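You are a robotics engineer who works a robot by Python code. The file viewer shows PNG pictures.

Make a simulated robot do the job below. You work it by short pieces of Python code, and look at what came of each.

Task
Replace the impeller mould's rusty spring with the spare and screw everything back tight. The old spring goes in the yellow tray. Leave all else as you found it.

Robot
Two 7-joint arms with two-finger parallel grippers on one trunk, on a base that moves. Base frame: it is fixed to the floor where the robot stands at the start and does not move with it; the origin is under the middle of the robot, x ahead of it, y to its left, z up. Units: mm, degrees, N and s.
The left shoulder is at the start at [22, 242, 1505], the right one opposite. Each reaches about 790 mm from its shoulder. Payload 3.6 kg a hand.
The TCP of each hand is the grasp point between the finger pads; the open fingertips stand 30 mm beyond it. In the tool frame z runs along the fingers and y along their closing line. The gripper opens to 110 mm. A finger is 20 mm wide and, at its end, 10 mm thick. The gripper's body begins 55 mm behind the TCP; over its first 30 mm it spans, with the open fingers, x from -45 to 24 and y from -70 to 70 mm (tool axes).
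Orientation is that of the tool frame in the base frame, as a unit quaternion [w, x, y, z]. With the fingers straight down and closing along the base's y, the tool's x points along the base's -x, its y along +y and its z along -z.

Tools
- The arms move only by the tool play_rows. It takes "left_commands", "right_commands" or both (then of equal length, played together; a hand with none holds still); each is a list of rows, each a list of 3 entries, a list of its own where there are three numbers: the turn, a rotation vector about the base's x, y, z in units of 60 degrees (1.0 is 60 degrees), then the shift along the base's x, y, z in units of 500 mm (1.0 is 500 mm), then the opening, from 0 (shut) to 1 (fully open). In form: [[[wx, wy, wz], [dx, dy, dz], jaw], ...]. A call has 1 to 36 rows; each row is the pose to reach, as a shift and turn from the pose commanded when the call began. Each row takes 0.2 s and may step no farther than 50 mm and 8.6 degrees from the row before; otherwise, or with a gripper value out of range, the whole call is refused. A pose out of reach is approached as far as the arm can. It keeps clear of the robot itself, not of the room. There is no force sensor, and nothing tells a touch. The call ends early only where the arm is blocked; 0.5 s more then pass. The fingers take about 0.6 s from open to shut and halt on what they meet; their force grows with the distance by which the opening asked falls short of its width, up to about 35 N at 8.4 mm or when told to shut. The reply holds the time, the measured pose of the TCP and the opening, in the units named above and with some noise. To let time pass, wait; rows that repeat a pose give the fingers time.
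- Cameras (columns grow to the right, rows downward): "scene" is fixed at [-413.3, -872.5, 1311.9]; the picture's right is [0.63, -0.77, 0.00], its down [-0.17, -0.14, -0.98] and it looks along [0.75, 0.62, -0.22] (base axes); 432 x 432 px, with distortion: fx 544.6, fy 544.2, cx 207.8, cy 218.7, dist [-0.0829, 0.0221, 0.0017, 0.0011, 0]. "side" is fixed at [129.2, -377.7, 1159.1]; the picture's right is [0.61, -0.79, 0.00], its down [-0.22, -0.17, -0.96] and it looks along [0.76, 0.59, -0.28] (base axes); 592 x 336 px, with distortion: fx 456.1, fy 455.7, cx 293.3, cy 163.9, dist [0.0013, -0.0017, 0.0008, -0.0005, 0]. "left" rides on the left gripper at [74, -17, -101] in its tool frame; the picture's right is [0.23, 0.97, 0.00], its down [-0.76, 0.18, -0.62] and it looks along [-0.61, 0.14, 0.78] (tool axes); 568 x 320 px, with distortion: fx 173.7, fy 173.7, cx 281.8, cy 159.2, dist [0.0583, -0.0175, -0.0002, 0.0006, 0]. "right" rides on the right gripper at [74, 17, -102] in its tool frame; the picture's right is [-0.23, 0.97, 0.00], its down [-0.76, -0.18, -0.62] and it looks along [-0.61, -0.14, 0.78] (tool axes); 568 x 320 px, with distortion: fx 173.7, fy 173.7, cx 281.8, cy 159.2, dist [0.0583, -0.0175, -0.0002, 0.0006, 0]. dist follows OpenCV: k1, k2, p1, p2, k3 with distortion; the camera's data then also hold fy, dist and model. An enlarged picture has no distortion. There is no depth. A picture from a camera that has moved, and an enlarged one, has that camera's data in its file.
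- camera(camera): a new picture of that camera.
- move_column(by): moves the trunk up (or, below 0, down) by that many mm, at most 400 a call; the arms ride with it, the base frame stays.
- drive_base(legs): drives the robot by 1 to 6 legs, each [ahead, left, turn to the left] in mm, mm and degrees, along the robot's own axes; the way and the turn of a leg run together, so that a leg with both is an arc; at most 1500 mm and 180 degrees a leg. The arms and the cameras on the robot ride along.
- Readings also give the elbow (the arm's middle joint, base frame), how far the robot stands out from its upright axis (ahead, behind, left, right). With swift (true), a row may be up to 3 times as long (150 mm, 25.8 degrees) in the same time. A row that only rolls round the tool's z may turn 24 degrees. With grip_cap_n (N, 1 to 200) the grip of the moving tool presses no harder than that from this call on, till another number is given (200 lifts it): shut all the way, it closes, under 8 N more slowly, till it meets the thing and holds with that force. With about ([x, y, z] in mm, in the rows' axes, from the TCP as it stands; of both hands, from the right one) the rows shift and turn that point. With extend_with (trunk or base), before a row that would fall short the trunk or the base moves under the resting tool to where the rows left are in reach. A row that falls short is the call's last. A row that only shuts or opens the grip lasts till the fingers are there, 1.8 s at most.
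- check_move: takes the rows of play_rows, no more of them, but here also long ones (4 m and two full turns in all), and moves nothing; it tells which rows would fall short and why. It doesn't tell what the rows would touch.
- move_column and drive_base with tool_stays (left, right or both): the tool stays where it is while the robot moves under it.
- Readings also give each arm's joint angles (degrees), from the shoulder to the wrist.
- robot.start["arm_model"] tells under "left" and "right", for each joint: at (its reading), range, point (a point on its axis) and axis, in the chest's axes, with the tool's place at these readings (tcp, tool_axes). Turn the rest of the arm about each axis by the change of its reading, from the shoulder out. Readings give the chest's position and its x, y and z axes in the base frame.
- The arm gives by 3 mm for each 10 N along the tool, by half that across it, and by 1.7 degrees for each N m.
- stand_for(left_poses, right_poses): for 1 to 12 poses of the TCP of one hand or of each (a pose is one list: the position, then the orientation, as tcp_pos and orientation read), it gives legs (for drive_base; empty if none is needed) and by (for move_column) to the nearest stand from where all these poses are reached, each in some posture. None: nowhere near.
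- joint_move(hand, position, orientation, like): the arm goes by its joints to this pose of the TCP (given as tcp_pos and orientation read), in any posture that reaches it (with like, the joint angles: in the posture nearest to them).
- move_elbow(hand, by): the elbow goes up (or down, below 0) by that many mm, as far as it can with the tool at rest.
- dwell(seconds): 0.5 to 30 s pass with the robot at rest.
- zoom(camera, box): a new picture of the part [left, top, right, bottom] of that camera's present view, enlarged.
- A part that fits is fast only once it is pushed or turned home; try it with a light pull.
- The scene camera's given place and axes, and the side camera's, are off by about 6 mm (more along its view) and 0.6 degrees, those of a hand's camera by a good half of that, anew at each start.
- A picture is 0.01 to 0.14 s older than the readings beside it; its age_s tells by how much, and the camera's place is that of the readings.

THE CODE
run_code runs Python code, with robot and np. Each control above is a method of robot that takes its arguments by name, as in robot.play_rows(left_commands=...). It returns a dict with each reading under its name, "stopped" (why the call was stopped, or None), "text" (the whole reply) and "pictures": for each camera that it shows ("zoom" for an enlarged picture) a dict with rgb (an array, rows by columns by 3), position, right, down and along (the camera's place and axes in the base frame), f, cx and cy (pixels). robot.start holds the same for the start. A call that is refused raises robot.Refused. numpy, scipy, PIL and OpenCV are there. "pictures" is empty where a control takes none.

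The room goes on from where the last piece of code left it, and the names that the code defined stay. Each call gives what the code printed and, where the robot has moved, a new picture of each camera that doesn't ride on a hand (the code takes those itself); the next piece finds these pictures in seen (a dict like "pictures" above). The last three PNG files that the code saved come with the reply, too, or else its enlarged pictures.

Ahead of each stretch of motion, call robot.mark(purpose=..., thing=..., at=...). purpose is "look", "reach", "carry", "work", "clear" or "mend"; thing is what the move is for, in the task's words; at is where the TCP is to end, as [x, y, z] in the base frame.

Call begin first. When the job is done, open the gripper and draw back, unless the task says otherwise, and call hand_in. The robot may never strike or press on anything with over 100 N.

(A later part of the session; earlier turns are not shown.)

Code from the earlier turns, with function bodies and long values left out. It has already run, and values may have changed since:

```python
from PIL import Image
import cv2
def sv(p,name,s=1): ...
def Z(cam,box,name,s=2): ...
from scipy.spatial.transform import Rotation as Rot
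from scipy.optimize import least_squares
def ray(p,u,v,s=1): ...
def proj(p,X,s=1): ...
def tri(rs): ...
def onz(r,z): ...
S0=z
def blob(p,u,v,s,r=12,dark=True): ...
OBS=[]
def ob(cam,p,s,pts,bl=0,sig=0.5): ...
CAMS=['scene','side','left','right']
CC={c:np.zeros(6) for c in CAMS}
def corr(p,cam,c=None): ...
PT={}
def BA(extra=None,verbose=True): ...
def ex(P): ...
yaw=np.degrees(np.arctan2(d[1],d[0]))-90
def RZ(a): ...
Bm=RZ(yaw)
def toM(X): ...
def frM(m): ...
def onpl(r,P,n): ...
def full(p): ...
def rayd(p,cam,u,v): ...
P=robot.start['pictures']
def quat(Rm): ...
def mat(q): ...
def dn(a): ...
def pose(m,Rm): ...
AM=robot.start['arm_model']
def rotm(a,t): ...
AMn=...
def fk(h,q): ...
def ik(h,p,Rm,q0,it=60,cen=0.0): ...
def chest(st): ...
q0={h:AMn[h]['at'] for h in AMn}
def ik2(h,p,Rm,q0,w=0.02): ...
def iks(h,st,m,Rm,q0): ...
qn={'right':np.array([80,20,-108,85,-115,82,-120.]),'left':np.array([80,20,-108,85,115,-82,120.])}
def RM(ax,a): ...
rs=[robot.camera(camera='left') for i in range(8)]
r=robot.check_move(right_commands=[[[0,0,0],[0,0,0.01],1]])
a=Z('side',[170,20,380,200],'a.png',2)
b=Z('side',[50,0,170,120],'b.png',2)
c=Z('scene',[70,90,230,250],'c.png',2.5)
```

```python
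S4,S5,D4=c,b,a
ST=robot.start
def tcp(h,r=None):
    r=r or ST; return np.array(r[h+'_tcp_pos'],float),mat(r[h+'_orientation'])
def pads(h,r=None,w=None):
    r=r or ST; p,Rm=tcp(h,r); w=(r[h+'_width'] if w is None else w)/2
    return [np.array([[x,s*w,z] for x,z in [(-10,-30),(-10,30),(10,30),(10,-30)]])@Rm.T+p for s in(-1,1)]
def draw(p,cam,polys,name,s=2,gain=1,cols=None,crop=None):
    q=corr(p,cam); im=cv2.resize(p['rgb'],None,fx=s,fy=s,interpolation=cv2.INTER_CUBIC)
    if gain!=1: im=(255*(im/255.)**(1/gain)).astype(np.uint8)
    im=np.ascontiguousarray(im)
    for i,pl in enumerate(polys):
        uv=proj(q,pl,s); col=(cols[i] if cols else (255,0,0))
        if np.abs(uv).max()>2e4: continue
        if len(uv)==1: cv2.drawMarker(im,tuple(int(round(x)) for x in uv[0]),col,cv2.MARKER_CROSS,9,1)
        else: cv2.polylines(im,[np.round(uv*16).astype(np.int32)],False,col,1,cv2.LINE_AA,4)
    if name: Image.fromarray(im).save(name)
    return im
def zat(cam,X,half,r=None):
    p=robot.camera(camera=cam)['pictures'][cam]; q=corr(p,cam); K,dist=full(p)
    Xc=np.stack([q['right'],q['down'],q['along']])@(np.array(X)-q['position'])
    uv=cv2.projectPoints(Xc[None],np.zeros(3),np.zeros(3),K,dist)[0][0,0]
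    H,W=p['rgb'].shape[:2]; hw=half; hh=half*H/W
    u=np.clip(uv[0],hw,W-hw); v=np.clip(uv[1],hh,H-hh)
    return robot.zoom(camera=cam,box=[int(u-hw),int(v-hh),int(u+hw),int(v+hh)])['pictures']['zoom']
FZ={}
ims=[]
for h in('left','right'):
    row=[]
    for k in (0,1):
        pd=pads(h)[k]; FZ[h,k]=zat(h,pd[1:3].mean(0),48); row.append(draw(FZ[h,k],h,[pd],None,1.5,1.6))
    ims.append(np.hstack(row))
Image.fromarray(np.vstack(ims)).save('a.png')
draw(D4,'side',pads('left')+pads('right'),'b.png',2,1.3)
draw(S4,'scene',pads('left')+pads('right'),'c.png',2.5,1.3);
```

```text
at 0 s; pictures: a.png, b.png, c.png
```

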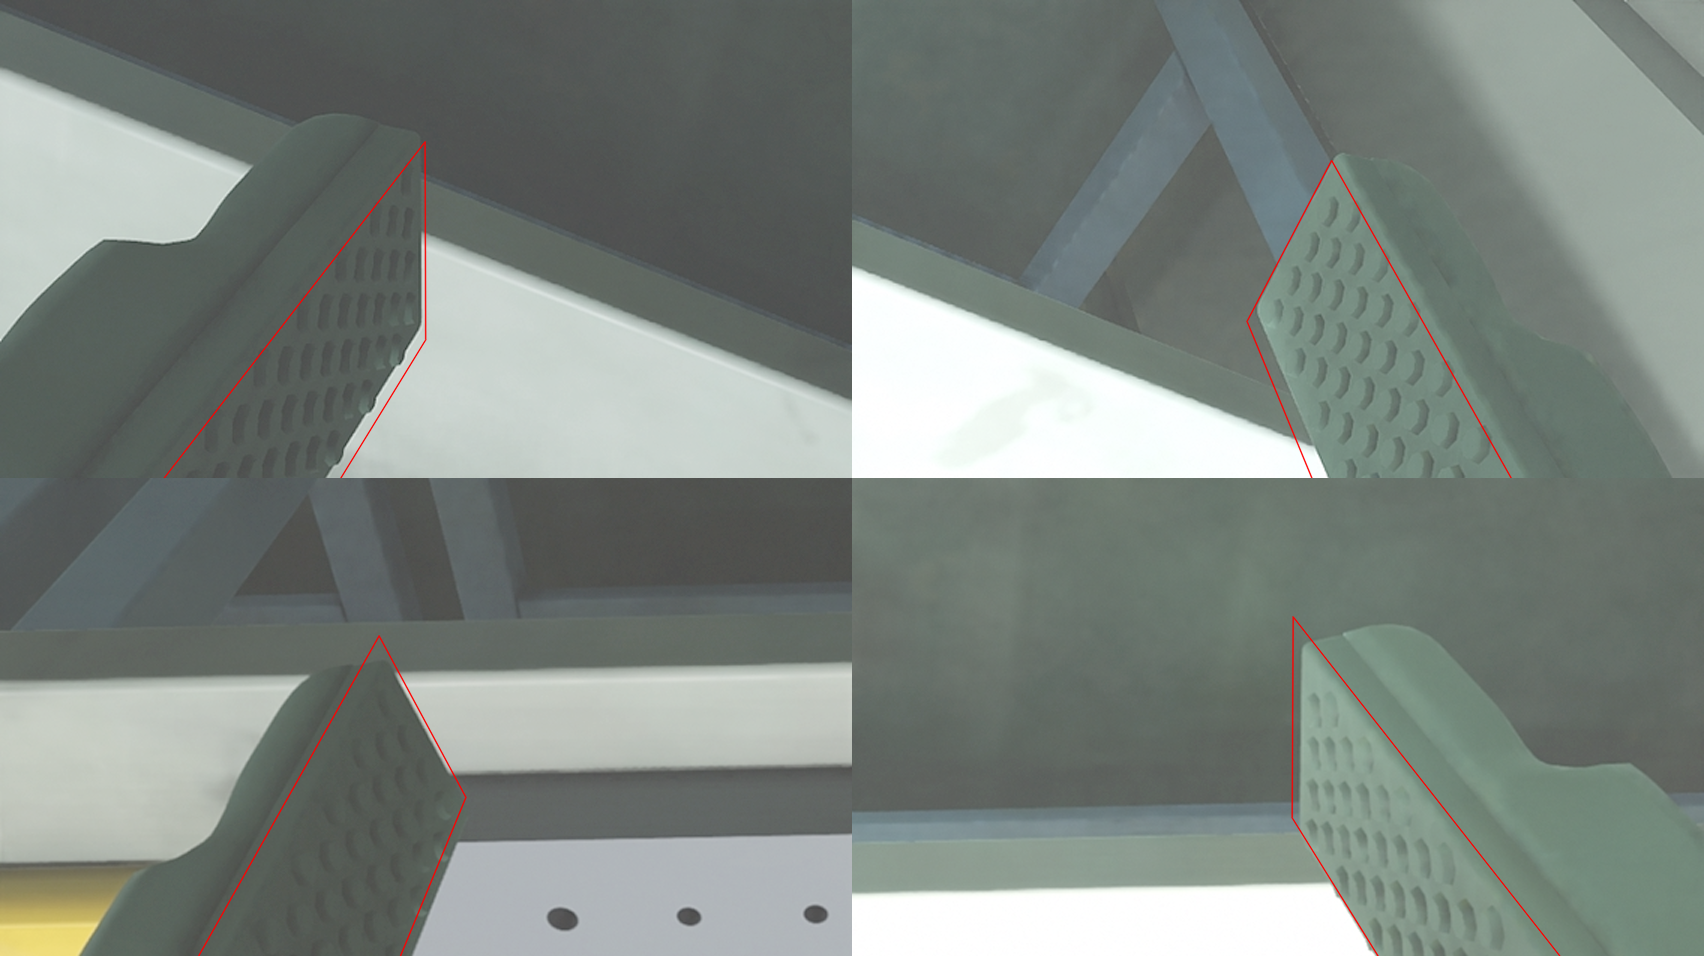

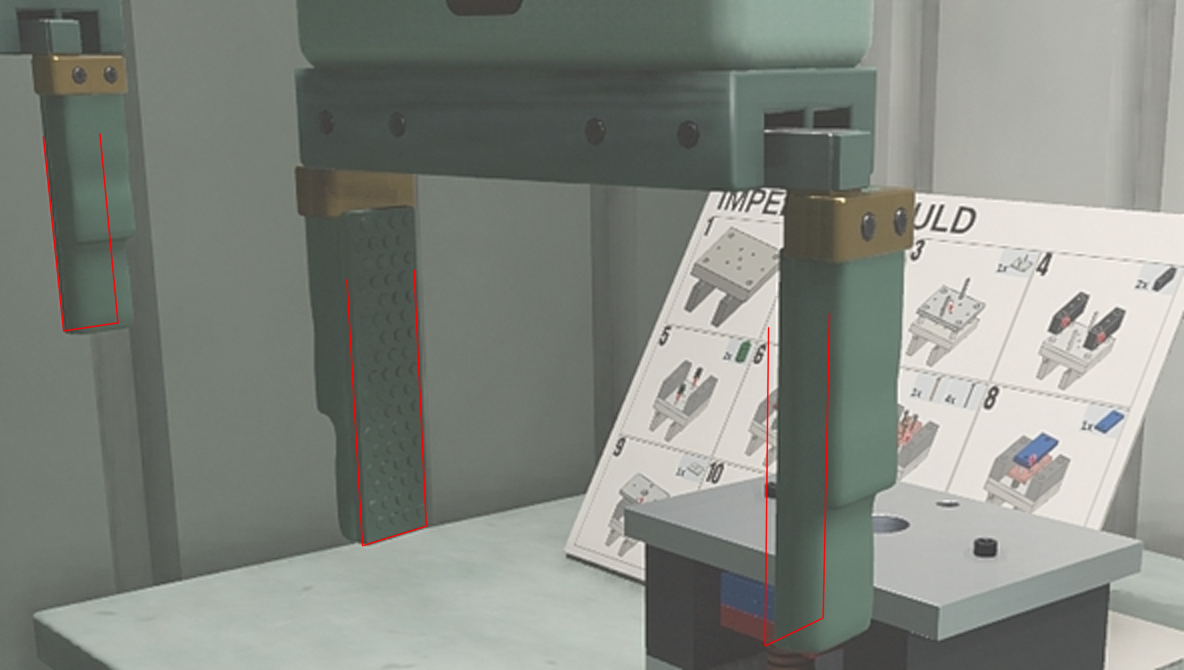

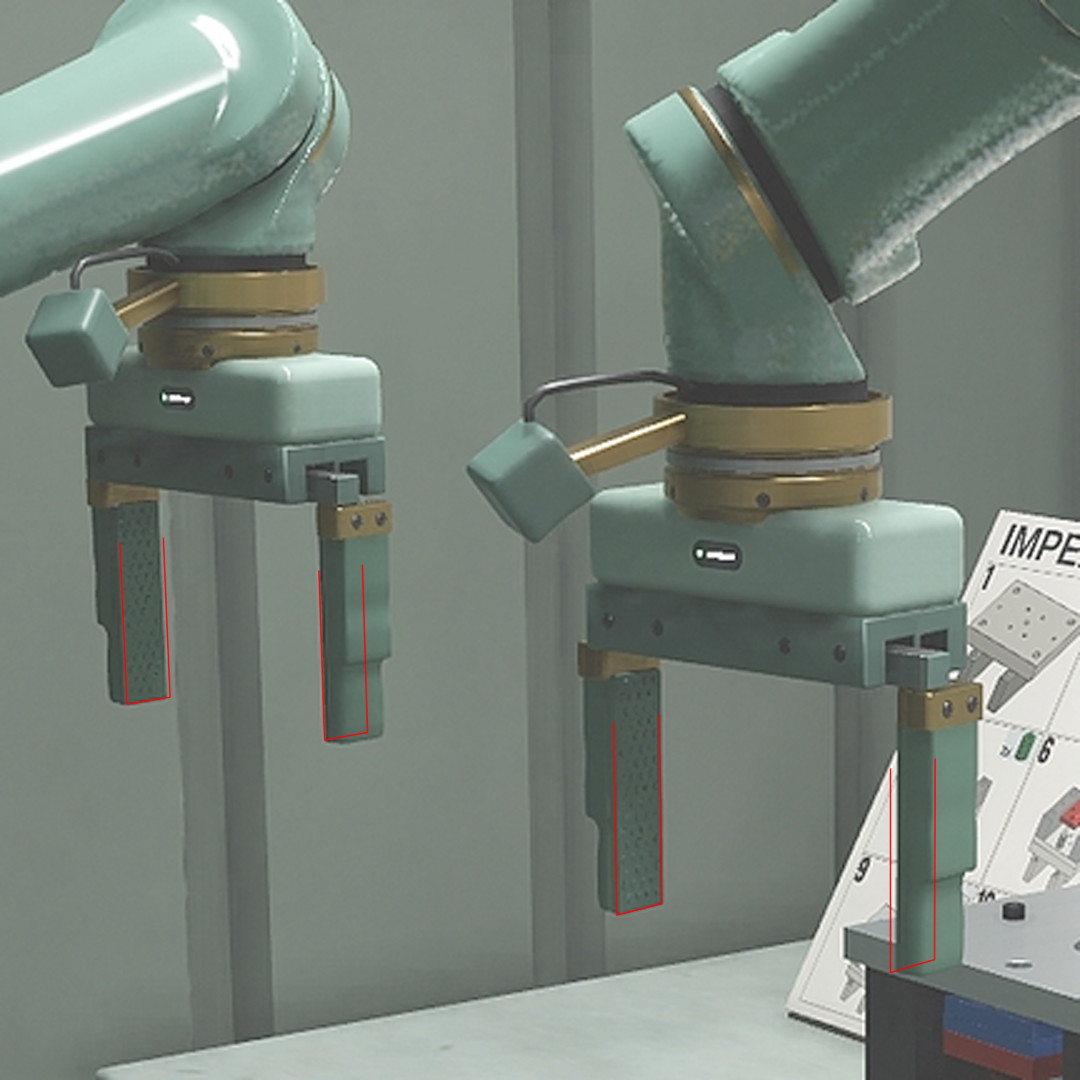

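```python
TOOLOBS=[]
def tob(cam,p,s,h,r,pts,sig=2):
    P_,R_=tcp(h,r)
    for (x,sg),(u,v) in pts.items():
        TOOLOBS.append(dict(cam=cam,p={k:x_ for k,x_ in p.items() if k!='rgb'},P=P_,R=R_,w=r[h+'_width'],x=x,sg=sg,u=(u+.5)/s-.5,v=(v+.5)/s-.5,sig=sig,h=h))
tob('left',FZ['left',0],1.5,'left',ST,{(10,-1):(421,134),(-10,-1):(421,326)})
tob('left',FZ['left',1],1.5,'left',ST,{(10,1):(1336-852,152),(-10,1):(1255-852,311)})
tob('right',FZ['right',0],1.5,'right',ST,{(10,-1):(387,659-478)})
tob('right',FZ['right',1],1.5,'right',ST,{(10,1):(1302-852,644-478),(-10,1):(1300-852,836-478)},sig=3)
S0T=ST
tgt=frM([-390,-60,0]); th=np.radians(yaw)
A=np.array([[np.sin(th),-(1-np.cos(th))],[1-np.cos(th),np.sin(th)]])/th
v=np.linalg.solve(A,tgt[:2]); print(tgt,v)
robot.mark(purpose='reach',thing='hex key and impeller mould',at=[float(x) for x in frM([-11,-216,1081])])
ST=robot.drive_base(legs=[[float(v[0]),float(v[1]),float(yaw)]]); print(ST['text'])
print(toM(ST['left_tcp_pos']),toM(ST['right_tcp_pos']),toM(ST['chest position']))
L=robot.camera(camera='left')['pictures']['left']; R=robot.camera(camera='right')['pictures']['right']
sv(L,'l.png',2); sv(R,'r.png',2)
```

```text
[355.99  12.15   0.  ] [353.52  48.35]
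time: 5.5
left_tcp_pos: [812.5, 70.5, 1104.4]
left_orientation: [0.0, 0.104, 0.995, -0.001]
left_width: 109.9
left_joint angles: [21.2, -5.0, -10.9, 88.1, 54.3, -141.5, 66.7]
left_elbow: [554.3, 184.0, 1226.6]
right_tcp_pos: [695.3, -220.1, 1082.5]
right_orientation: [0.0, 0.104, 0.995, -0.001]
right_width: 110.2
right_joint angles: [66.4, 35.0, -102.3, 98.7, -138.0, 81.1, -132.5]
right_elbow: [535.3, -433.5, 1388.0]
trunk travel left (down, up): [-618.0, 145.0]
robot x, y, heading: [357.2, 12.2, -12.0]
stands out: [491.0, 293.0, 299.0, 467.0]
chest position: [356.3, 11.5, 1504.8]
chest axes: [[0.9785, -0.2064, -0.005], [0.2064, 0.9785, 0.0001], [0.0049, -0.0012, 1.0]]
[  45.27   89.47 1104.4 ] [ -10.73 -218.83 1082.5 ] [-389.57  -60.57 1504.8 ]
at 6 s; pictures: scene, side, l.png, r.png
```

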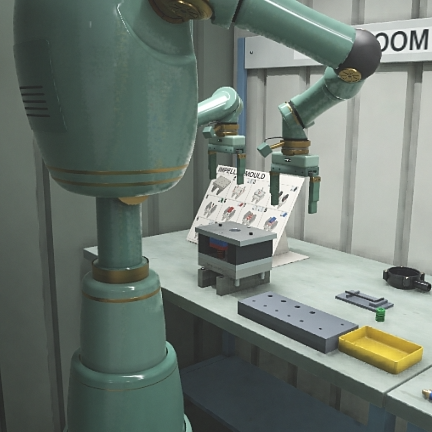

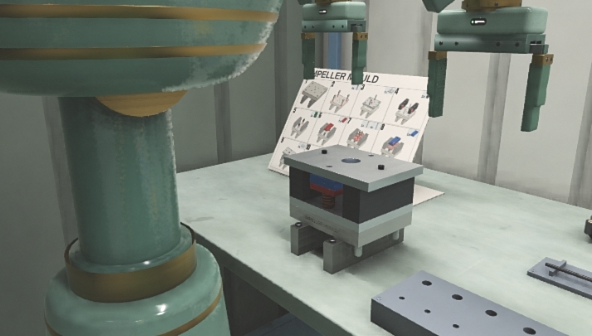

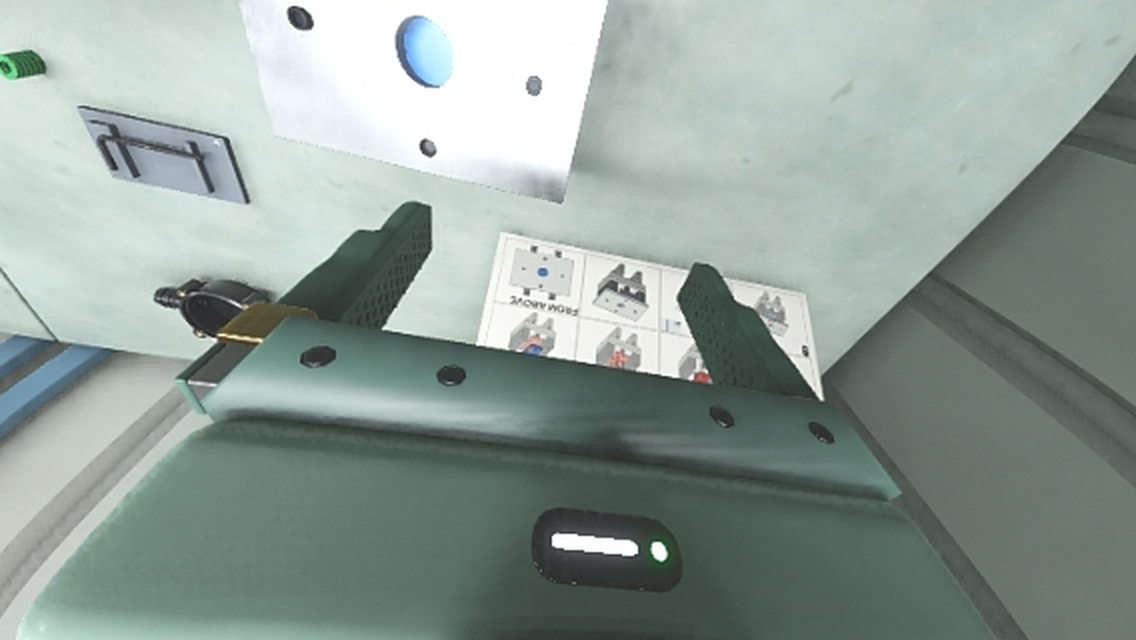

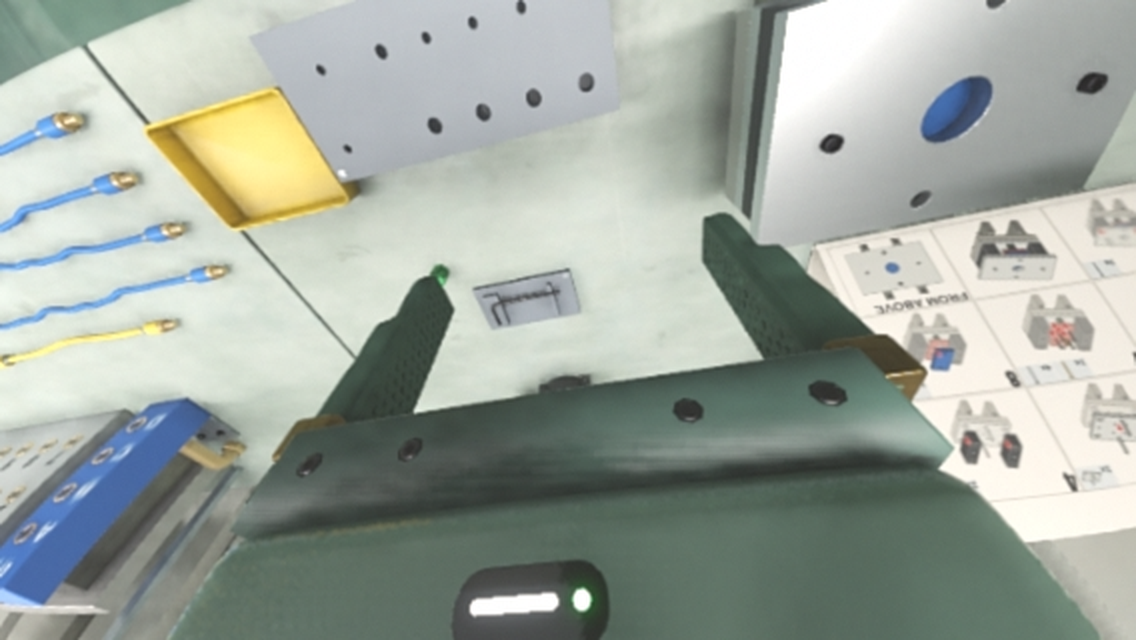

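```python
def ZZ(cam,box): return robot.zoom(camera=cam,box=box)['pictures']['zoom']
def rot180(p,s=2): return np.ascontiguousarray(cv2.resize(p['rgb'],None,fx=s,fy=s,interpolation=cv2.INTER_CUBIC)[::-1,::-1])
z1=ZZ('left',[245,110,350,170]); z2=ZZ('right',[470,90,568,150])
Image.fromarray(np.vstack([rot180(z1),rot180(z2)])).save('a.png')
zs=[zat('left',frM([0,63,960]),20),zat('left',frM([0,-63,960]),20),zat('right',frM([0,63,960]),20),zat('right',frM([0,-63,960]),20)]
def mosaic(ims,name,nc=2):
    H=max(i.shape[0] for i in ims);W=max(i.shape[1] for i in ims)
    ims=[np.pad(i,((0,H-i.shape[0]),(0,W-i.shape[1]),(0,0))) for i in ims]
    while len(ims)%nc: ims.append(np.zeros_like(ims[0]))
    Image.fromarray(np.vstack([np.hstack(ims[i:i+nc]) for i in range(0,len(ims),nc)])).save(name)
mosaic([draw(p,c,[],None,1.5,1.6) for p,c in zip(zs,['left','left','right','right'])],'b.png')
print([p['f'] for p in zs])
z3=Z('right',[225,122,305,172],'c.png',2)
```

```text
[2516.2, 2582.6, 2061.6, 2548.8]
at 6 s; pictures: a.png, b.png, c.png
```

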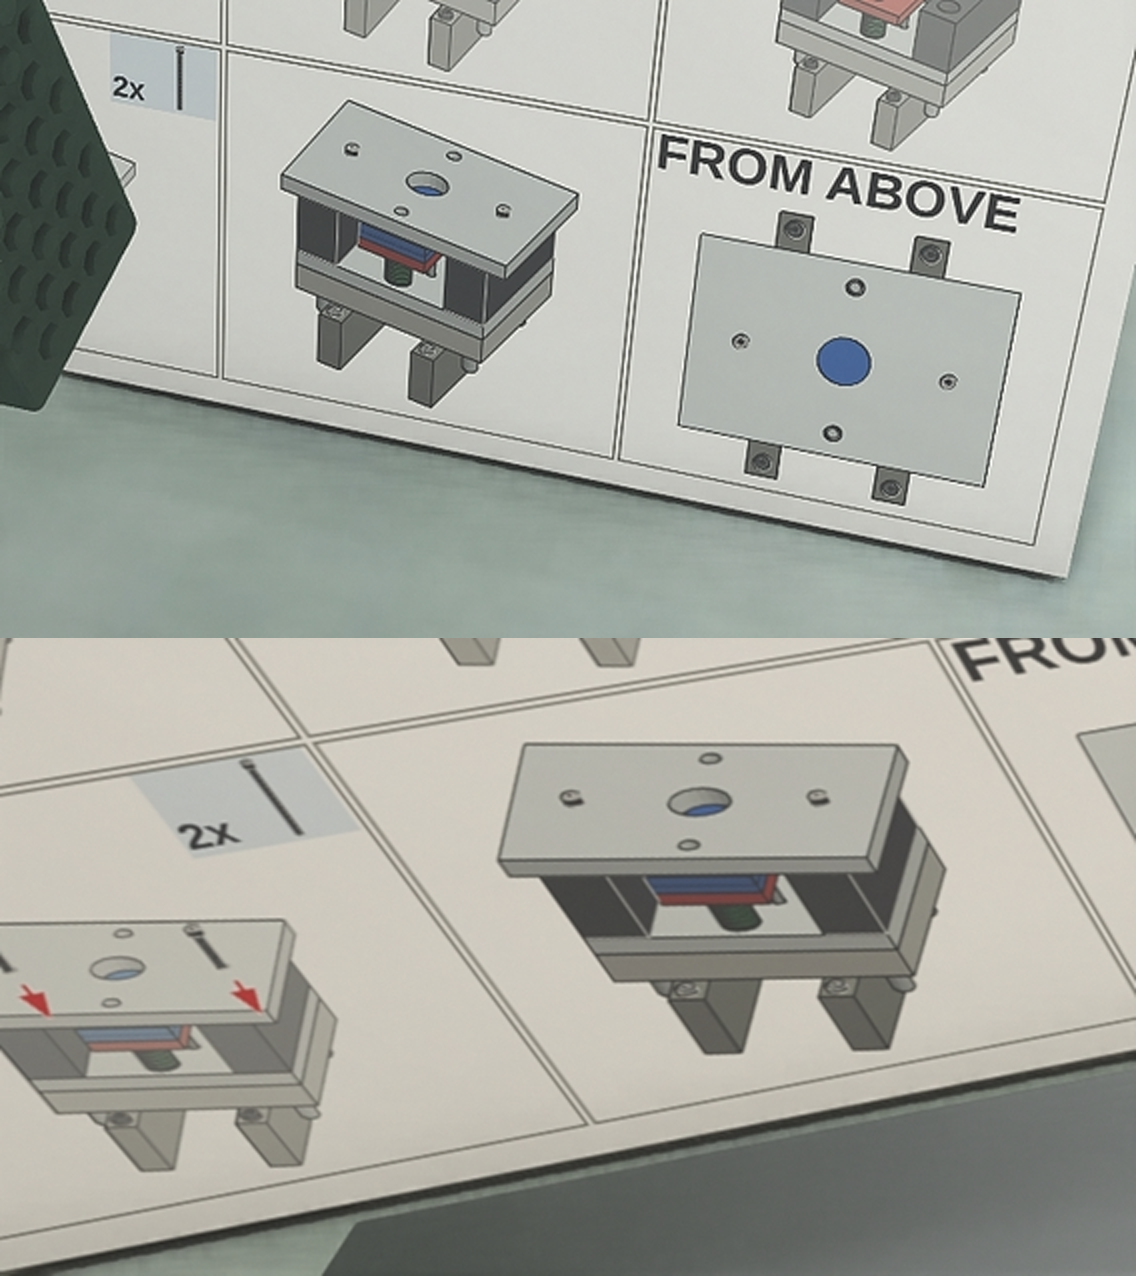

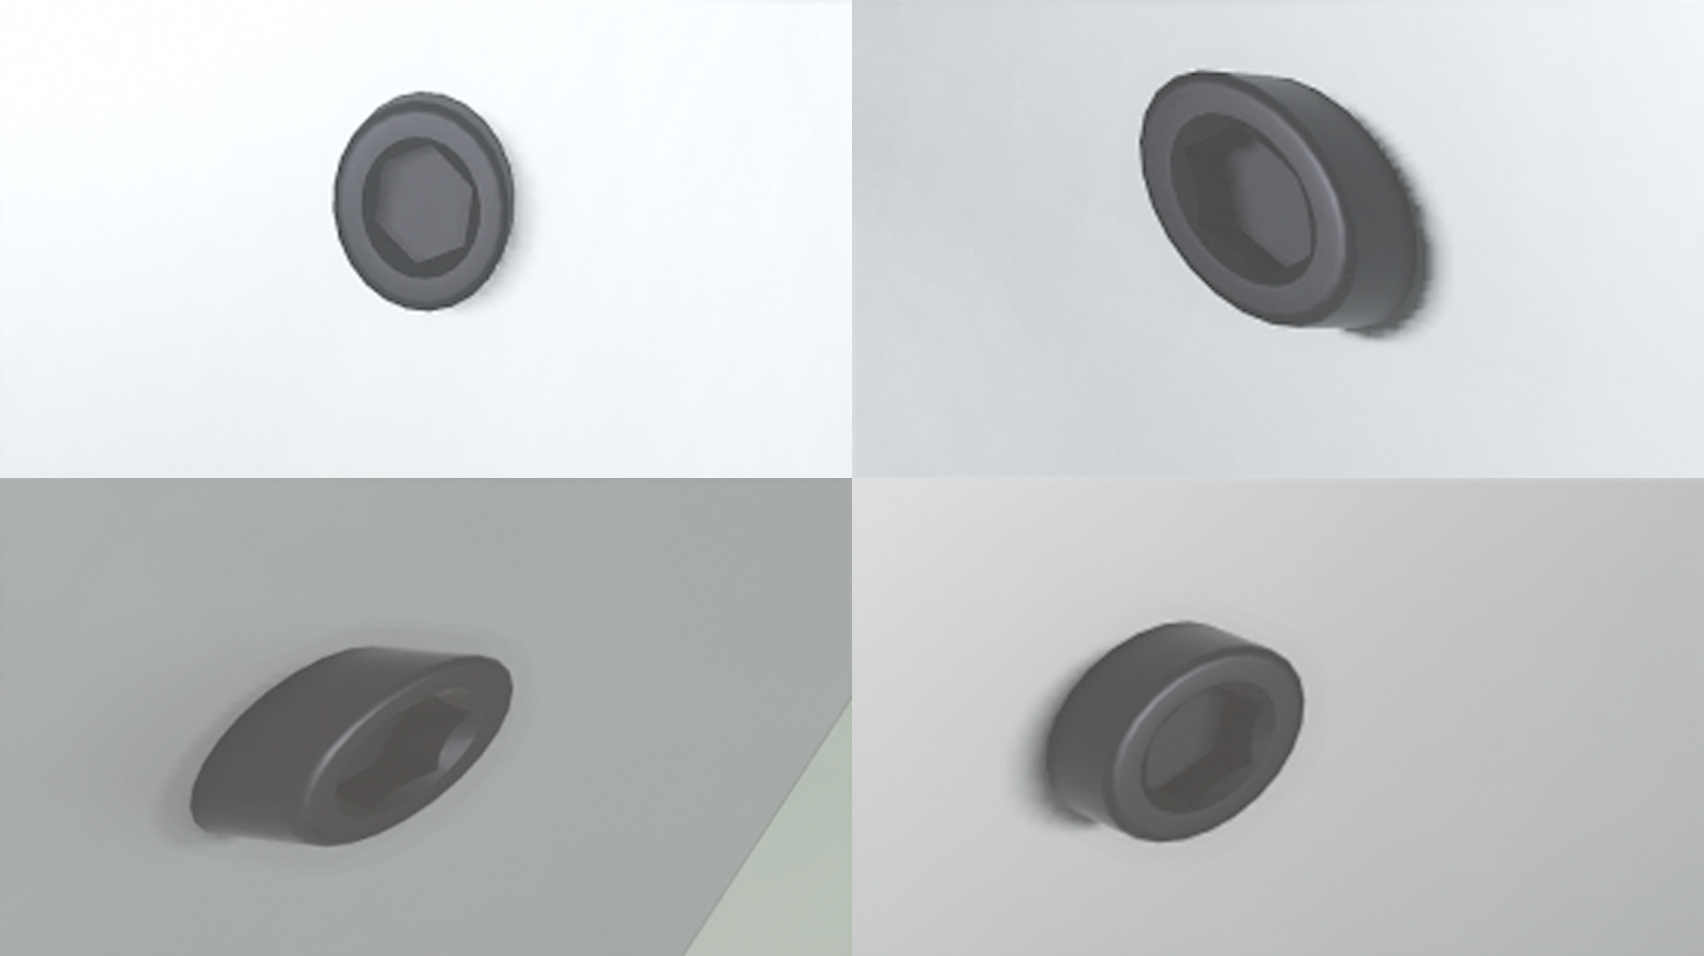

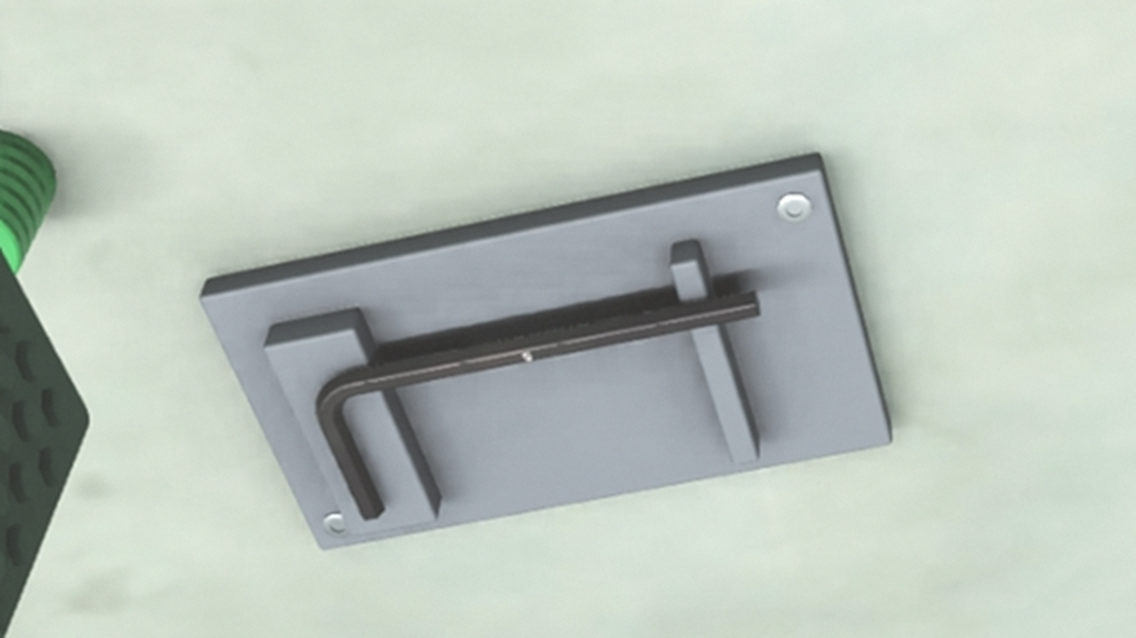

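```python
RACK=['p1','p2','p3','p4','p5','s1','s2','g1','g2','g3','g4']
def autoholes(cam,names,half=24):
    out=[]
    for n in names:
        z=zat(cam,PT[n],half); u,v=proj(corr(z,cam),PT[n])[0]
        H,W=z['rgb'].shape[:2]; dist=np.linalg.norm(PT[n]-z['position']); rr=int(z['f']*(11 if n[0]=='g' else 8)/dist*1.3)
        if not(rr<u<W-rr and rr<v<H-rr): continue
        uu,vv=blob(z,u,v,1,rr)
        if (uu,vv)==(u,v): continue
        ob(cam,z,1,{n:(uu,vv)},sig=.7); out.append((n,round(uu-u,1),round(vv-v,1)))
    print(cam,out)
autoholes('right',RACK)
PT['BL']=frM([66,95,954.2]); PT['FL']=frM([-66,95,954.2]); PT['sL']=frM([0,63,960]); PT['hF']=frM([-50,0,954.2])
items=[('left','BR'),('left','BL'),('left','hB'),('right','BR'),('right','BL'),('right','FR'),('right','hB'),('side','FL'),('side','BL'),('side','sL'),('side','hF'),('side','sR')]
zz=[zat(c,PT[n],24) for c,n in items]
mosaic([draw(p,c,[PT[n][None]],None,1,1.0)[:320,:568] for p,(c,n) in zip(zz,items)],'a.png',3)
print([proj(corr(p,c),PT[n])[0].round(1).tolist() for p,(c,n) in zip(zz,items)])
```

```text
right [('p3', np.float64(-5.3), np.float64(26.7)), ('p4', np.float64(-3.3), np.float64(25.1)), ('p5', np.float64(-1.4), np.float64(22.4)), ('s1', np.float64(1.5), np.float64(24.2)), ('s2', np.float64(0.9), np.float64(17.9)), ('g1', np.float64(-9.0), np.float64(21.9)), ('g2', np.float64(-6.7), np.float64(21.3)), ('g3', np.float64(-4.3), np.float64(20.4)), ('g4', np.float64(-1.2), np.float64(19.3))]
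[[288.7, 169.5], [290.4, 164.7], [284.8, 169.6], [289.4, 160.9], [288.7, 173.0], [286.5, 51.6], [290.4, 170.2], [301.4, 174.8], [303.6, 171.7], [299.2, 172.3], [297.8, 175.3], [306.2, 177.8]]
at 6 s; pictures: a.png
```

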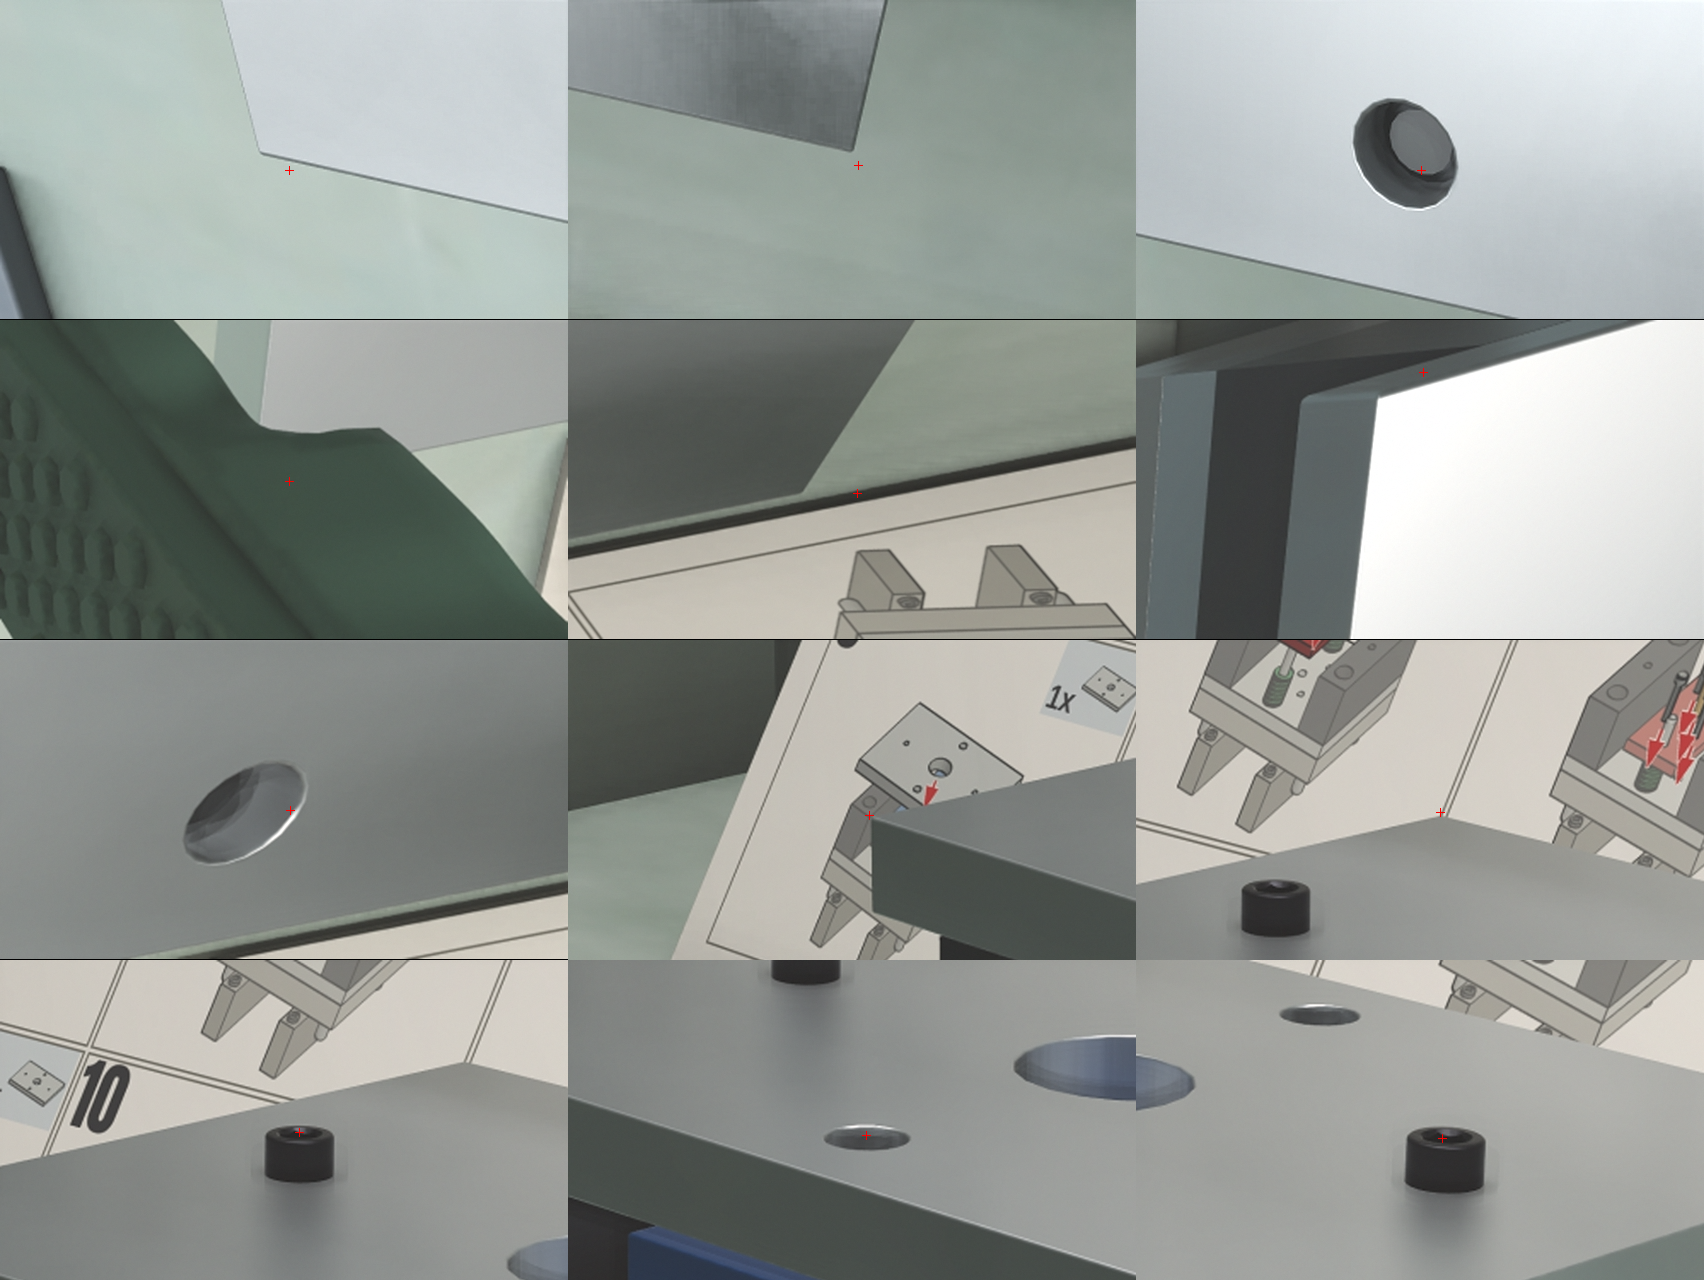

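```python
for i,pts in {0:dict(BR=(260,153)),1:dict(BL=(284,151)),2:dict(hB=(269.5,154)),4:dict(BL=(234,173)),5:dict(FR=(242,78)),6:dict(hB=(245.5,173)),7:dict(FL=(304,180)),8:dict(BL=(307,176)),9:dict(sL=(299.5,173)),10:dict(hF=(299,178)),11:dict(sR=(310,176.5),hB=(184,55))}.items():
    ob(items[i][0],zz[i],1,pts,sig=1.2)
ob('left',zs[0],1.5,dict(sL=(421,207.5)),sig=1); ob('left',zs[1],1.5,dict(sR=(390.5,199.5)),sig=1)
ob('right',zs[2],1.5,dict(sL=(406,274)),sig=1.5); ob('right',zs[3],1.5,dict(sR=(357,269)),sig=1)
ob('right',z3,2,dict(keyend=(757,305),keytip=(374,515),blk=(265,346),hold=(822,169)),sig=1.5)
ob('scene',S0,2,dict(FL=(92,477),BL=(312,437),hF=(254,511),sL=(248,457)),sig=.7)
PADD=[0.7,0.3]
def pkey(o): return (o['cam'],)+tuple(np.round(o['p']['position'],1))+tuple(np.round(o['p']['right'],4))
def BA(extra=None,verbose=True,show=()):
    names=sorted({o['n'] for o in OBS}); ni={n:i for i,n in enumerate(names)}
    for n in names:
        if n not in PT: PT[n]=tri([ray(corr(o['p'],o['cam']),o['u'],o['v']) for o in OBS if o['n']==n])[0]
    keys=sorted({pkey(o) for o in OBS if o['cam'] in('left','right')}); ki={k:i for i,k in enumerate(keys)}
    AL=OBS+TOOLOBS; n1=len(OBS)
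    def orth(p):
        U,_,Vt=np.linalg.svd(np.stack([p['right'],p['down'],p['along']],1)); return U@Vt
    Ms=np.array([orth(o['p']) for o in AL]); Ps=np.array([o['p']['position'] for o in AL])
    F=np.array([o['p']['f'] for o in AL]); Cx=np.array([[o['p']['cx'],o['p']['cy']] for o in AL])
    UV=np.array([[o['u'],o['v']] for o in AL]); SG=np.array([o['sig'] for o in AL])
    ci=np.array([CAMS.index(o['cam']) for o in AL]); pi=np.array([ni[o['n']] for o in OBS])
    kk=np.array([ki.get(pkey(o),-1) if j<n1 else -1 for j,o in enumerate(AL)])
    nk=len(keys); x0=np.r_[np.concatenate([CC[c] for c in CAMS]),PADD,np.zeros(6*nk),np.concatenate([PT[n] for n in names])]
    TP=np.array([o['P'] for o in TOOLOBS]);TR=np.array([o['R'] for o in TOOLOBS]);TX=np.array([[o['x'],o['sg'],o['w']] for o in TOOLOBS])
    def f(x):
        C=x[:24].reshape(4,6); K=np.r_[x[26:26+6*nk].reshape(-1,6),np.zeros((1,6))]; P=x[26+6*nk:].reshape(-1,3)
        loc=np.stack([TX[:,0]-np.sign(TX[:,0])*x[25],TX[:,1]*(TX[:,2]/2+x[24]),np.full(len(TX),30-x[25])],1)
        X=np.r_[P[pi],TP+np.einsum('nij,nj->ni',TR,loc)]
        c=C[ci]+K[kk]
        Xc=np.einsum('nji,nj->ni',Ms,X-Ps)-c[:,:3]
        Xc=Rot.from_rotvec(np.radians(c[:,3:])).inv().apply(Xc)
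        r=(Xc[:,:2]/Xc[:,2:]*F[:,None]+Cx-UV)/SG[:,None]
        s=np.array([4,4,7,.4,.4,.4])*np.array([1,1,.55,.55])[:,None]
        out=[r.ravel(),(C/s).ravel(),(K[:-1]/np.array([.3,.3,.3,.05,.05,.05])).ravel(),[(x[24]-.5)/.5,(x[25]-.3)/.3]]
        if extra: out.append(extra({n:P[i] for i,n in enumerate(names)}))
        return np.concatenate(out)
    s=least_squares(f,x0,loss='soft_l1',f_scale=2,x_scale='jac')
    for i,c in enumerate(CAMS): CC[c]=s.x[6*i:6*i+6]
    PADD[:]=s.x[24:26]
    for i,n in enumerate(names): PT[n]=s.x[26+6*nk+3*i:29+6*nk+3*i]
    r=f(s.x); global KOFF
    KOFF={k:s.x[26+6*i:32+6*i] for k,i in ki.items()}
    if verbose:
        print('rms',np.sqrt(np.mean(r[:2*len(AL)]**2)).round(2),np.round(PADD,2))
        for c in CAMS: print(c,CC[c])
        for k in keys[-12:]: print(k[:4] and k[0],KOFF[k])
        for n in show: print(n,PT[n],toM(PT[n]))
        for i,o in enumerate(AL):
            if np.hypot(*r[2*i:2*i+2])>3: print('bad',i,o['cam'],o.get('n'),r[2*i:2*i+2])
def ex(P):
    ns=RACK+['rk0','rk1']; m=np.mean([P[n][2] for n in ns])
    n2=['FR','BR','FL','BL','hB','hF']; m2=np.mean([P[n][2] for n in n2])
    return np.r_[[(P[n][2]-m)/.05 for n in ns],[(P[n][2]-m2)/.07 for n in n2],(P['rk0'][:2]-P['rk0b'][:2])/.2,(P['FR']+P['BL']-P['FL']-P['BR'])/.1,(P['hF']+P['hB']-P['FL']-P['BR'])/.1,(P['sL'][2]-P['sR'][2])/.1]
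BA(ex,show=['FR','BR','FL','BL','hB','hF','sL','sR','p1','p5','s1','s2','rk0b','keyend','keytip','blk','hold','spare'])
```

```text
rms 0.49 [0.27 0.33]
scene [ 2.75  0.12  2.91 -0.04 -0.25 -0.17]
side [-0.15  2.67 -9.5   0.08 -0.64  0.36]
left [ 0.82  3.49 -1.22  0.01 -0.32  0.19]
right [-2.54 -3.5   1.89 -0.08  0.04  0.21]
left [ 0.46 -0.04 -0.16  0.01 -0.01  0.  ]
left [-0.25 -0.36  0.36  0.01  0.    0.01]
right [-0.17  0.14  0.32 -0.03 -0.03 -0.04]
right [ 0.14  0.3  -0.56 -0.    0.03  0.07]
FR [664.84 -89.28 953.61] [-67.02 -96.87 953.61]
BR [ 793.89 -115.99  953.63] [ 64.76 -96.93 953.63]
FL [703.93  97.19 953.58] [-66.45  93.65 953.58]
BL [832.98  70.48 953.59] [ 65.34  93.59 953.59]
hB [797.89 -19.55 953.6 ] [ 49.18  -1.68 953.6 ]
hF [699.94   0.75 953.62] [-50.85  -1.6  953.62]
sL [761.77  52.74 959.62] [ -0.82  61.82 959.62]
sR [735.77 -71.43 959.64] [ -1.17 -65.04 959.64]
p1 [ 606.47 -174.39  831.79] [-106.97 -192.02  831.79]
p5 [ 575.17 -323.16  831.77] [-107.54 -344.05  831.77]
s1 [ 564.66 -375.08  831.76] [-107.33 -397.02  831.76]
s2 [ 615.38 -400.94  831.75] [ -52.43 -412.09  831.75]
rk0b [ 582.51 -144.06  798.18] [-136.57 -167.17  798.18]
keyend [ 846.12 -298.12  816.5 ] [ 152.75 -264.74  816.5 ]
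keytip [ 860.44 -395.9   816.61] [ 186.55 -357.59  816.61]
blk [ 815.41 -393.87  813.72] [ 142.04 -364.71  813.72]
hold [ 830.72 -277.14  804.5 ] [ 133.43 -247.3   804.5 ]
spare [ 766.25 -426.54  825.24] [ 100.5  -406.65  825.24]
at 6 s; pictures: none, as the robot has not moved
```

```python
C0=(PT['FR']+PT['BL'])/2; yaw=-11.8; Bm=RZ(yaw); EX,EY,EZ=Bm.T
robot.mark(purpose='reach',thing='hex key',at=[float(x) for x in ST['right_tcp_pos']])
ST=robot.move_column(by=-235,tool_stays='both'); print(ST['text'])
```

```text
time: 6.6
left_tcp_pos: [812.7, 70.2, 1104.2]
left_orientation: [0.0, 0.104, 0.995, -0.001]
left_width: 109.9
left_joint angles: [21.6, -7.9, -8.0, 90.7, 55.7, -148.3, 69.0]
left_elbow: [551.4, 171.1, 1212.5]
left hand out of reach, approached as far as the arm can: row 1
right_tcp_pos: [695.7, -220.2, 1082.4]
right_orientation: [0.0, 0.104, 0.995, -0.001]
right_width: 110.2
right_joint angles: [68.7, 36.0, -102.2, 101.5, -137.3, 83.0, -132.4]
right_elbow: [535.8, -437.8, 1380.7]
trunk travel left (down, up): [-598.0, 165.0]
robot x, y, heading: [357.1, 12.2, -12.0]
stands out: [490.0, 293.0, 302.0, 471.0]
chest position: [357.4, 11.3, 1487.2]
chest axes: [[0.9785, -0.2063, -0.0072], [0.2063, 0.9785, 0.0], [0.0071, -0.0014, 1.0]]
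at 7 s; pictures: scene, side
```

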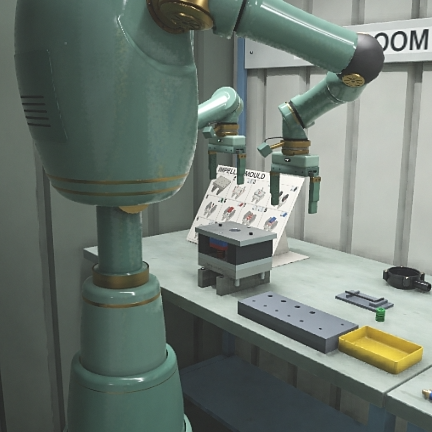

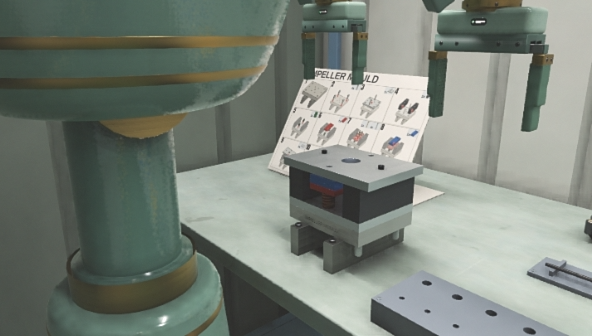

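```python
ST=robot.move_elbow(hand='left',by=190); print(ST['text'])
if ST['left_elbow'][2]>1340:
    ST=robot.move_column(by=-215,tool_stays='both'); print(ST['text'])
```

```text
time: 9.0
left_tcp_pos: [812.8, 70.6, 1104.4]
left_orientation: [0.0, 0.104, 0.995, -0.001]
left_width: 109.9
left_joint angles: [72.0, 31.7, -99.3, 90.9, 98.0, -85.2, 88.0]
left_elbow: [714.7, 325.0, 1394.7]
right_tcp_pos: [695.8, -219.9, 1082.2]
right_orientation: [-0.001, 0.104, 0.995, -0.001]
right_width: 110.2
right_joint angles: [68.8, 36.1, -102.2, 101.6, -137.3, 83.2, -132.4]
right_elbow: [538.8, -439.6, 1379.5]
trunk travel left (down, up): [-598.0, 165.0]
robot x, y, heading: [357.1, 12.2, -12.0]
stands out: [489.0, 293.0, 451.0, 471.0]
chest position: [357.0, 10.9, 1485.1]
chest axes: [[0.9785, -0.2063, -0.0075], [0.2063, 0.9785, 0.0], [0.0074, -0.0015, 1.0]]
time: 12.6
left_tcp_pos: [812.3, 70.7, 1105.3]
left_orientation: [0.0, 0.104, 0.995, -0.001]
left_width: 109.9
left_joint angles: [103.3, 38.4, -96.3, 109.2, 129.4, -105.3, 103.5]
left_elbow: [744.4, 350.0, 1303.9]
right_tcp_pos: [694.5, -221.2, 1082.8]
right_orientation: [0.0, 0.104, 0.995, -0.001]
right_width: 110.2
right_joint angles: [97.0, 43.4, -92.3, 122.3, -123.1, 107.4, -135.3]
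right_elbow: [556.6, -476.9, 1283.7]
trunk travel left (down, up): [-383.0, 380.0]
robot x, y, heading: [357.1, 12.2, -12.0]
stands out: [489.0, 293.0, 476.0, 497.0]
chest position: [382.8, 6.6, 1272.0]
chest axes: [[0.9752, -0.2057, -0.0819], [0.2064, 0.9785, 0.0], [0.0801, -0.0169, 0.9966]]
at 13 s; pictures: scene, side
```

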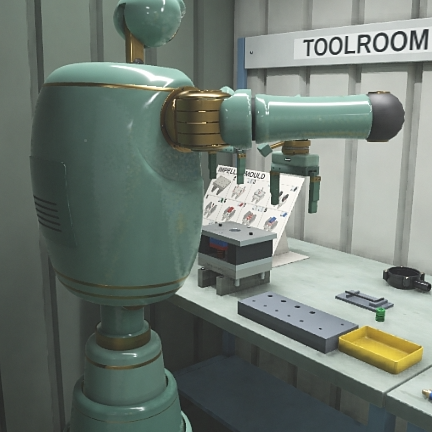

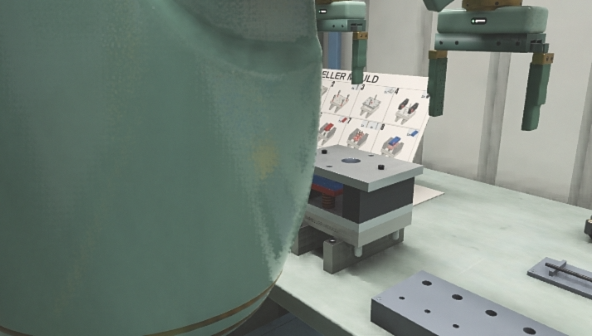

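```python
from scipy.spatial.transform import Slerp
CMD={h:list(tcp(h)) for h in('left','right')}; JAW={'left':110.,'right':110.}
LOG=[]
def rv(Rm): return np.degrees(Rot.from_matrix(Rm).as_rotvec())
def mk(purpose,thing,m): robot.mark(purpose=purpose,thing=thing,at=[float(x) for x in frM(m)])
def path(h,wps,vmax=42,wmax=7.8,jaw=None,base='meas',n=None,jspan=(0,1),blend=0):
    # wps: [(p_base,R)], from the measured (or commanded) pose; gives [(dp,dR,jaw)]
    p0,R0=tcp(h) if base=='meas' else CMD[h]
    P=[p0]+[np.array(w[0],float) for w in wps]; Rs=[R0]+[w[1] for w in wps]
    c=[max(np.linalg.norm(P[i+1]-P[i])/vmax,np.linalg.norm(rv(Rs[i+1]@Rs[i].T))/wmax,1e-3) for i in range(len(wps))]
    T=np.r_[0,np.cumsum(c)]; N=n or int(np.ceil(T[-1]+1.0))
    sp=np.ones(N); 
    if N>2: sp[0]=.55; sp[-1]=.45
    s=np.cumsum(sp)/sp.sum()*T[-1]; s[-1]=T[-1]
    sl=Slerp(T,Rot.from_matrix(np.array(Rs))); P=np.array(P); out=[]
    at=lambda t:np.array([np.interp(t,T,P[:,k]) for k in range(3)])
    j1=JAW[h] if jaw is None else jaw
    for i,t in enumerate(s):
        b=min(blend,t,T[-1]-t)
        p=np.mean([at(t+x*b) for x in np.linspace(-1,1,9)],0)
        f=np.clip(((i+1)/N-jspan[0])/max(jspan[1]-jspan[0],1e-6),0,1)
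        out.append((p-p0,rv(sl(t).as_matrix()@R0.T),JAW[h]+(j1-JAW[h])*f))
    return out
def rows(pl): return [[[float(x) for x in w/60],[float(x) for x in d/500],float(np.clip(j/110,0,1))] for d,w,j in pl]
def report(hs=('left','right')):
    for h in hs:
        p,Rm=tcp(h); print(h,'M',toM(p),'yaw %.1f'%ya(Rm),'z',(Bm.T@Rm[:,2]).round(3),'w',ST[h+'_width'],'| dev',Bm.T@(p-CMD[h][0]),Bm.T@rv(Rm@CMD[h][1].T),'q',np.round(ST[h+'_joint angles']).astype(int))
def ya(Rm):
    x=-(Bm.T@Rm[:,0]); return np.degrees(np.arctan2(x[1],x[0]))
def play(left=None,right=None,check=True,quiet=False,**kw):
    global ST
    pls={h:list(p) for h,p in(('left',left),('right',right)) if p}
    N=max(len(p) for p in pls.values())
    for p in pls.values(): p+= [p[-1]]*(N-len(p))
    args={h+'_commands':rows(p) for h,p in pls.items()}
    if check:
        c=robot.check_move(**args)
        if 'every row is in reach' not in c['text']: print('CHECK:',c['text']); return False
    ST=robot.play_rows(**args,**kw)
    for h,p in pls.items():
        CMD[h]=[CMD[h][0]+p[-1][0],Rot.from_rotvec(np.radians(p[-1][1])).as_matrix()@CMD[h][1]]; JAW[h]=p[-1][2]
    odd=[l for l in ST['text'].split('\n') if not l.startswith(('left_','right_','time','trunk travel','robot x','stands','chest'))]
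    if ST['stopped'] or odd: print('STOP',ST['stopped'],odd)
    if not quiet: print('t',ST['time'],'chest',ST['chest position']); report(pls.keys())
    return True
def keyR(beta,az=0):
    l=np.array([1.,0,0]); s=np.array([0,-np.sin(np.radians(beta)),-np.cos(np.radians(beta))])
    return Bm@RZ(az)@np.stack([l,s,np.cross(s,l)],1)   # columns l,s,n
def left_for(K,RK,d=33,dep=16):
    l,s,n=RK.T; Rm=np.stack([-l,-n,s],1); return K-Rm@np.array([d,0,dep]),Rm
def right_for(K,RK,d=61,dep=22):
    l,s,n=RK.T; Rm=np.stack([l,s,-n],1); return K-Rm@np.array([-d,0,dep]),Rm
KHO=frM([-10,-160,1025]); RHO=keyR(40)
pl,Rl=left_for(KHO,RHO); pl=pl-Rl[:,2]*65
print(toM(pl),np.linalg.det(Rl),toM(PT['keyend']),toM(PT['keytip']))
mk('reach','hex key',[155,-295,885])
pr=path('right',[(frM([155,-295,885]),dn(-89))],jaw=30)
play(left=path('left',[(pl,Rl)],jaw=30,n=len(pr)),right=pr)
R=robot.camera(camera='right')['pictures']['right']; sv(R,'r.png',2)
```

```text
[  23.   -107.93 1087.05] 1.0 [ 154.19 -262.75  816.5 ] [ 188.21 -355.52  816.61]
STOP None ["left joints allow a turn about the tool's z of: [270.0, -130.0]", "right joints allow a turn about the tool's z of: [260.0, -100.0]"]
t 15.8 chest [385.5, 6.5, 1271.8]
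left M [  22.98 -108.09 1085.7 ] yaw -0.0 z [-0.   -0.64 -0.77] w 30.0 | dev [-0.02 -0.15 -1.35] [ 0.14 -0.02 -0.04] q [ 80  26 -80 108 104 -68  98]
right M [ 155.99 -294.42  885.  ] yaw -88.9 z [-0. -0. -1.] w 29.8 | dev [0.99 0.58 0.  ] [-0.09  0.07  0.09] q [  70   31  -84   67 -134   90  -81]
at 16 s; pictures: scene, side, r.png
```

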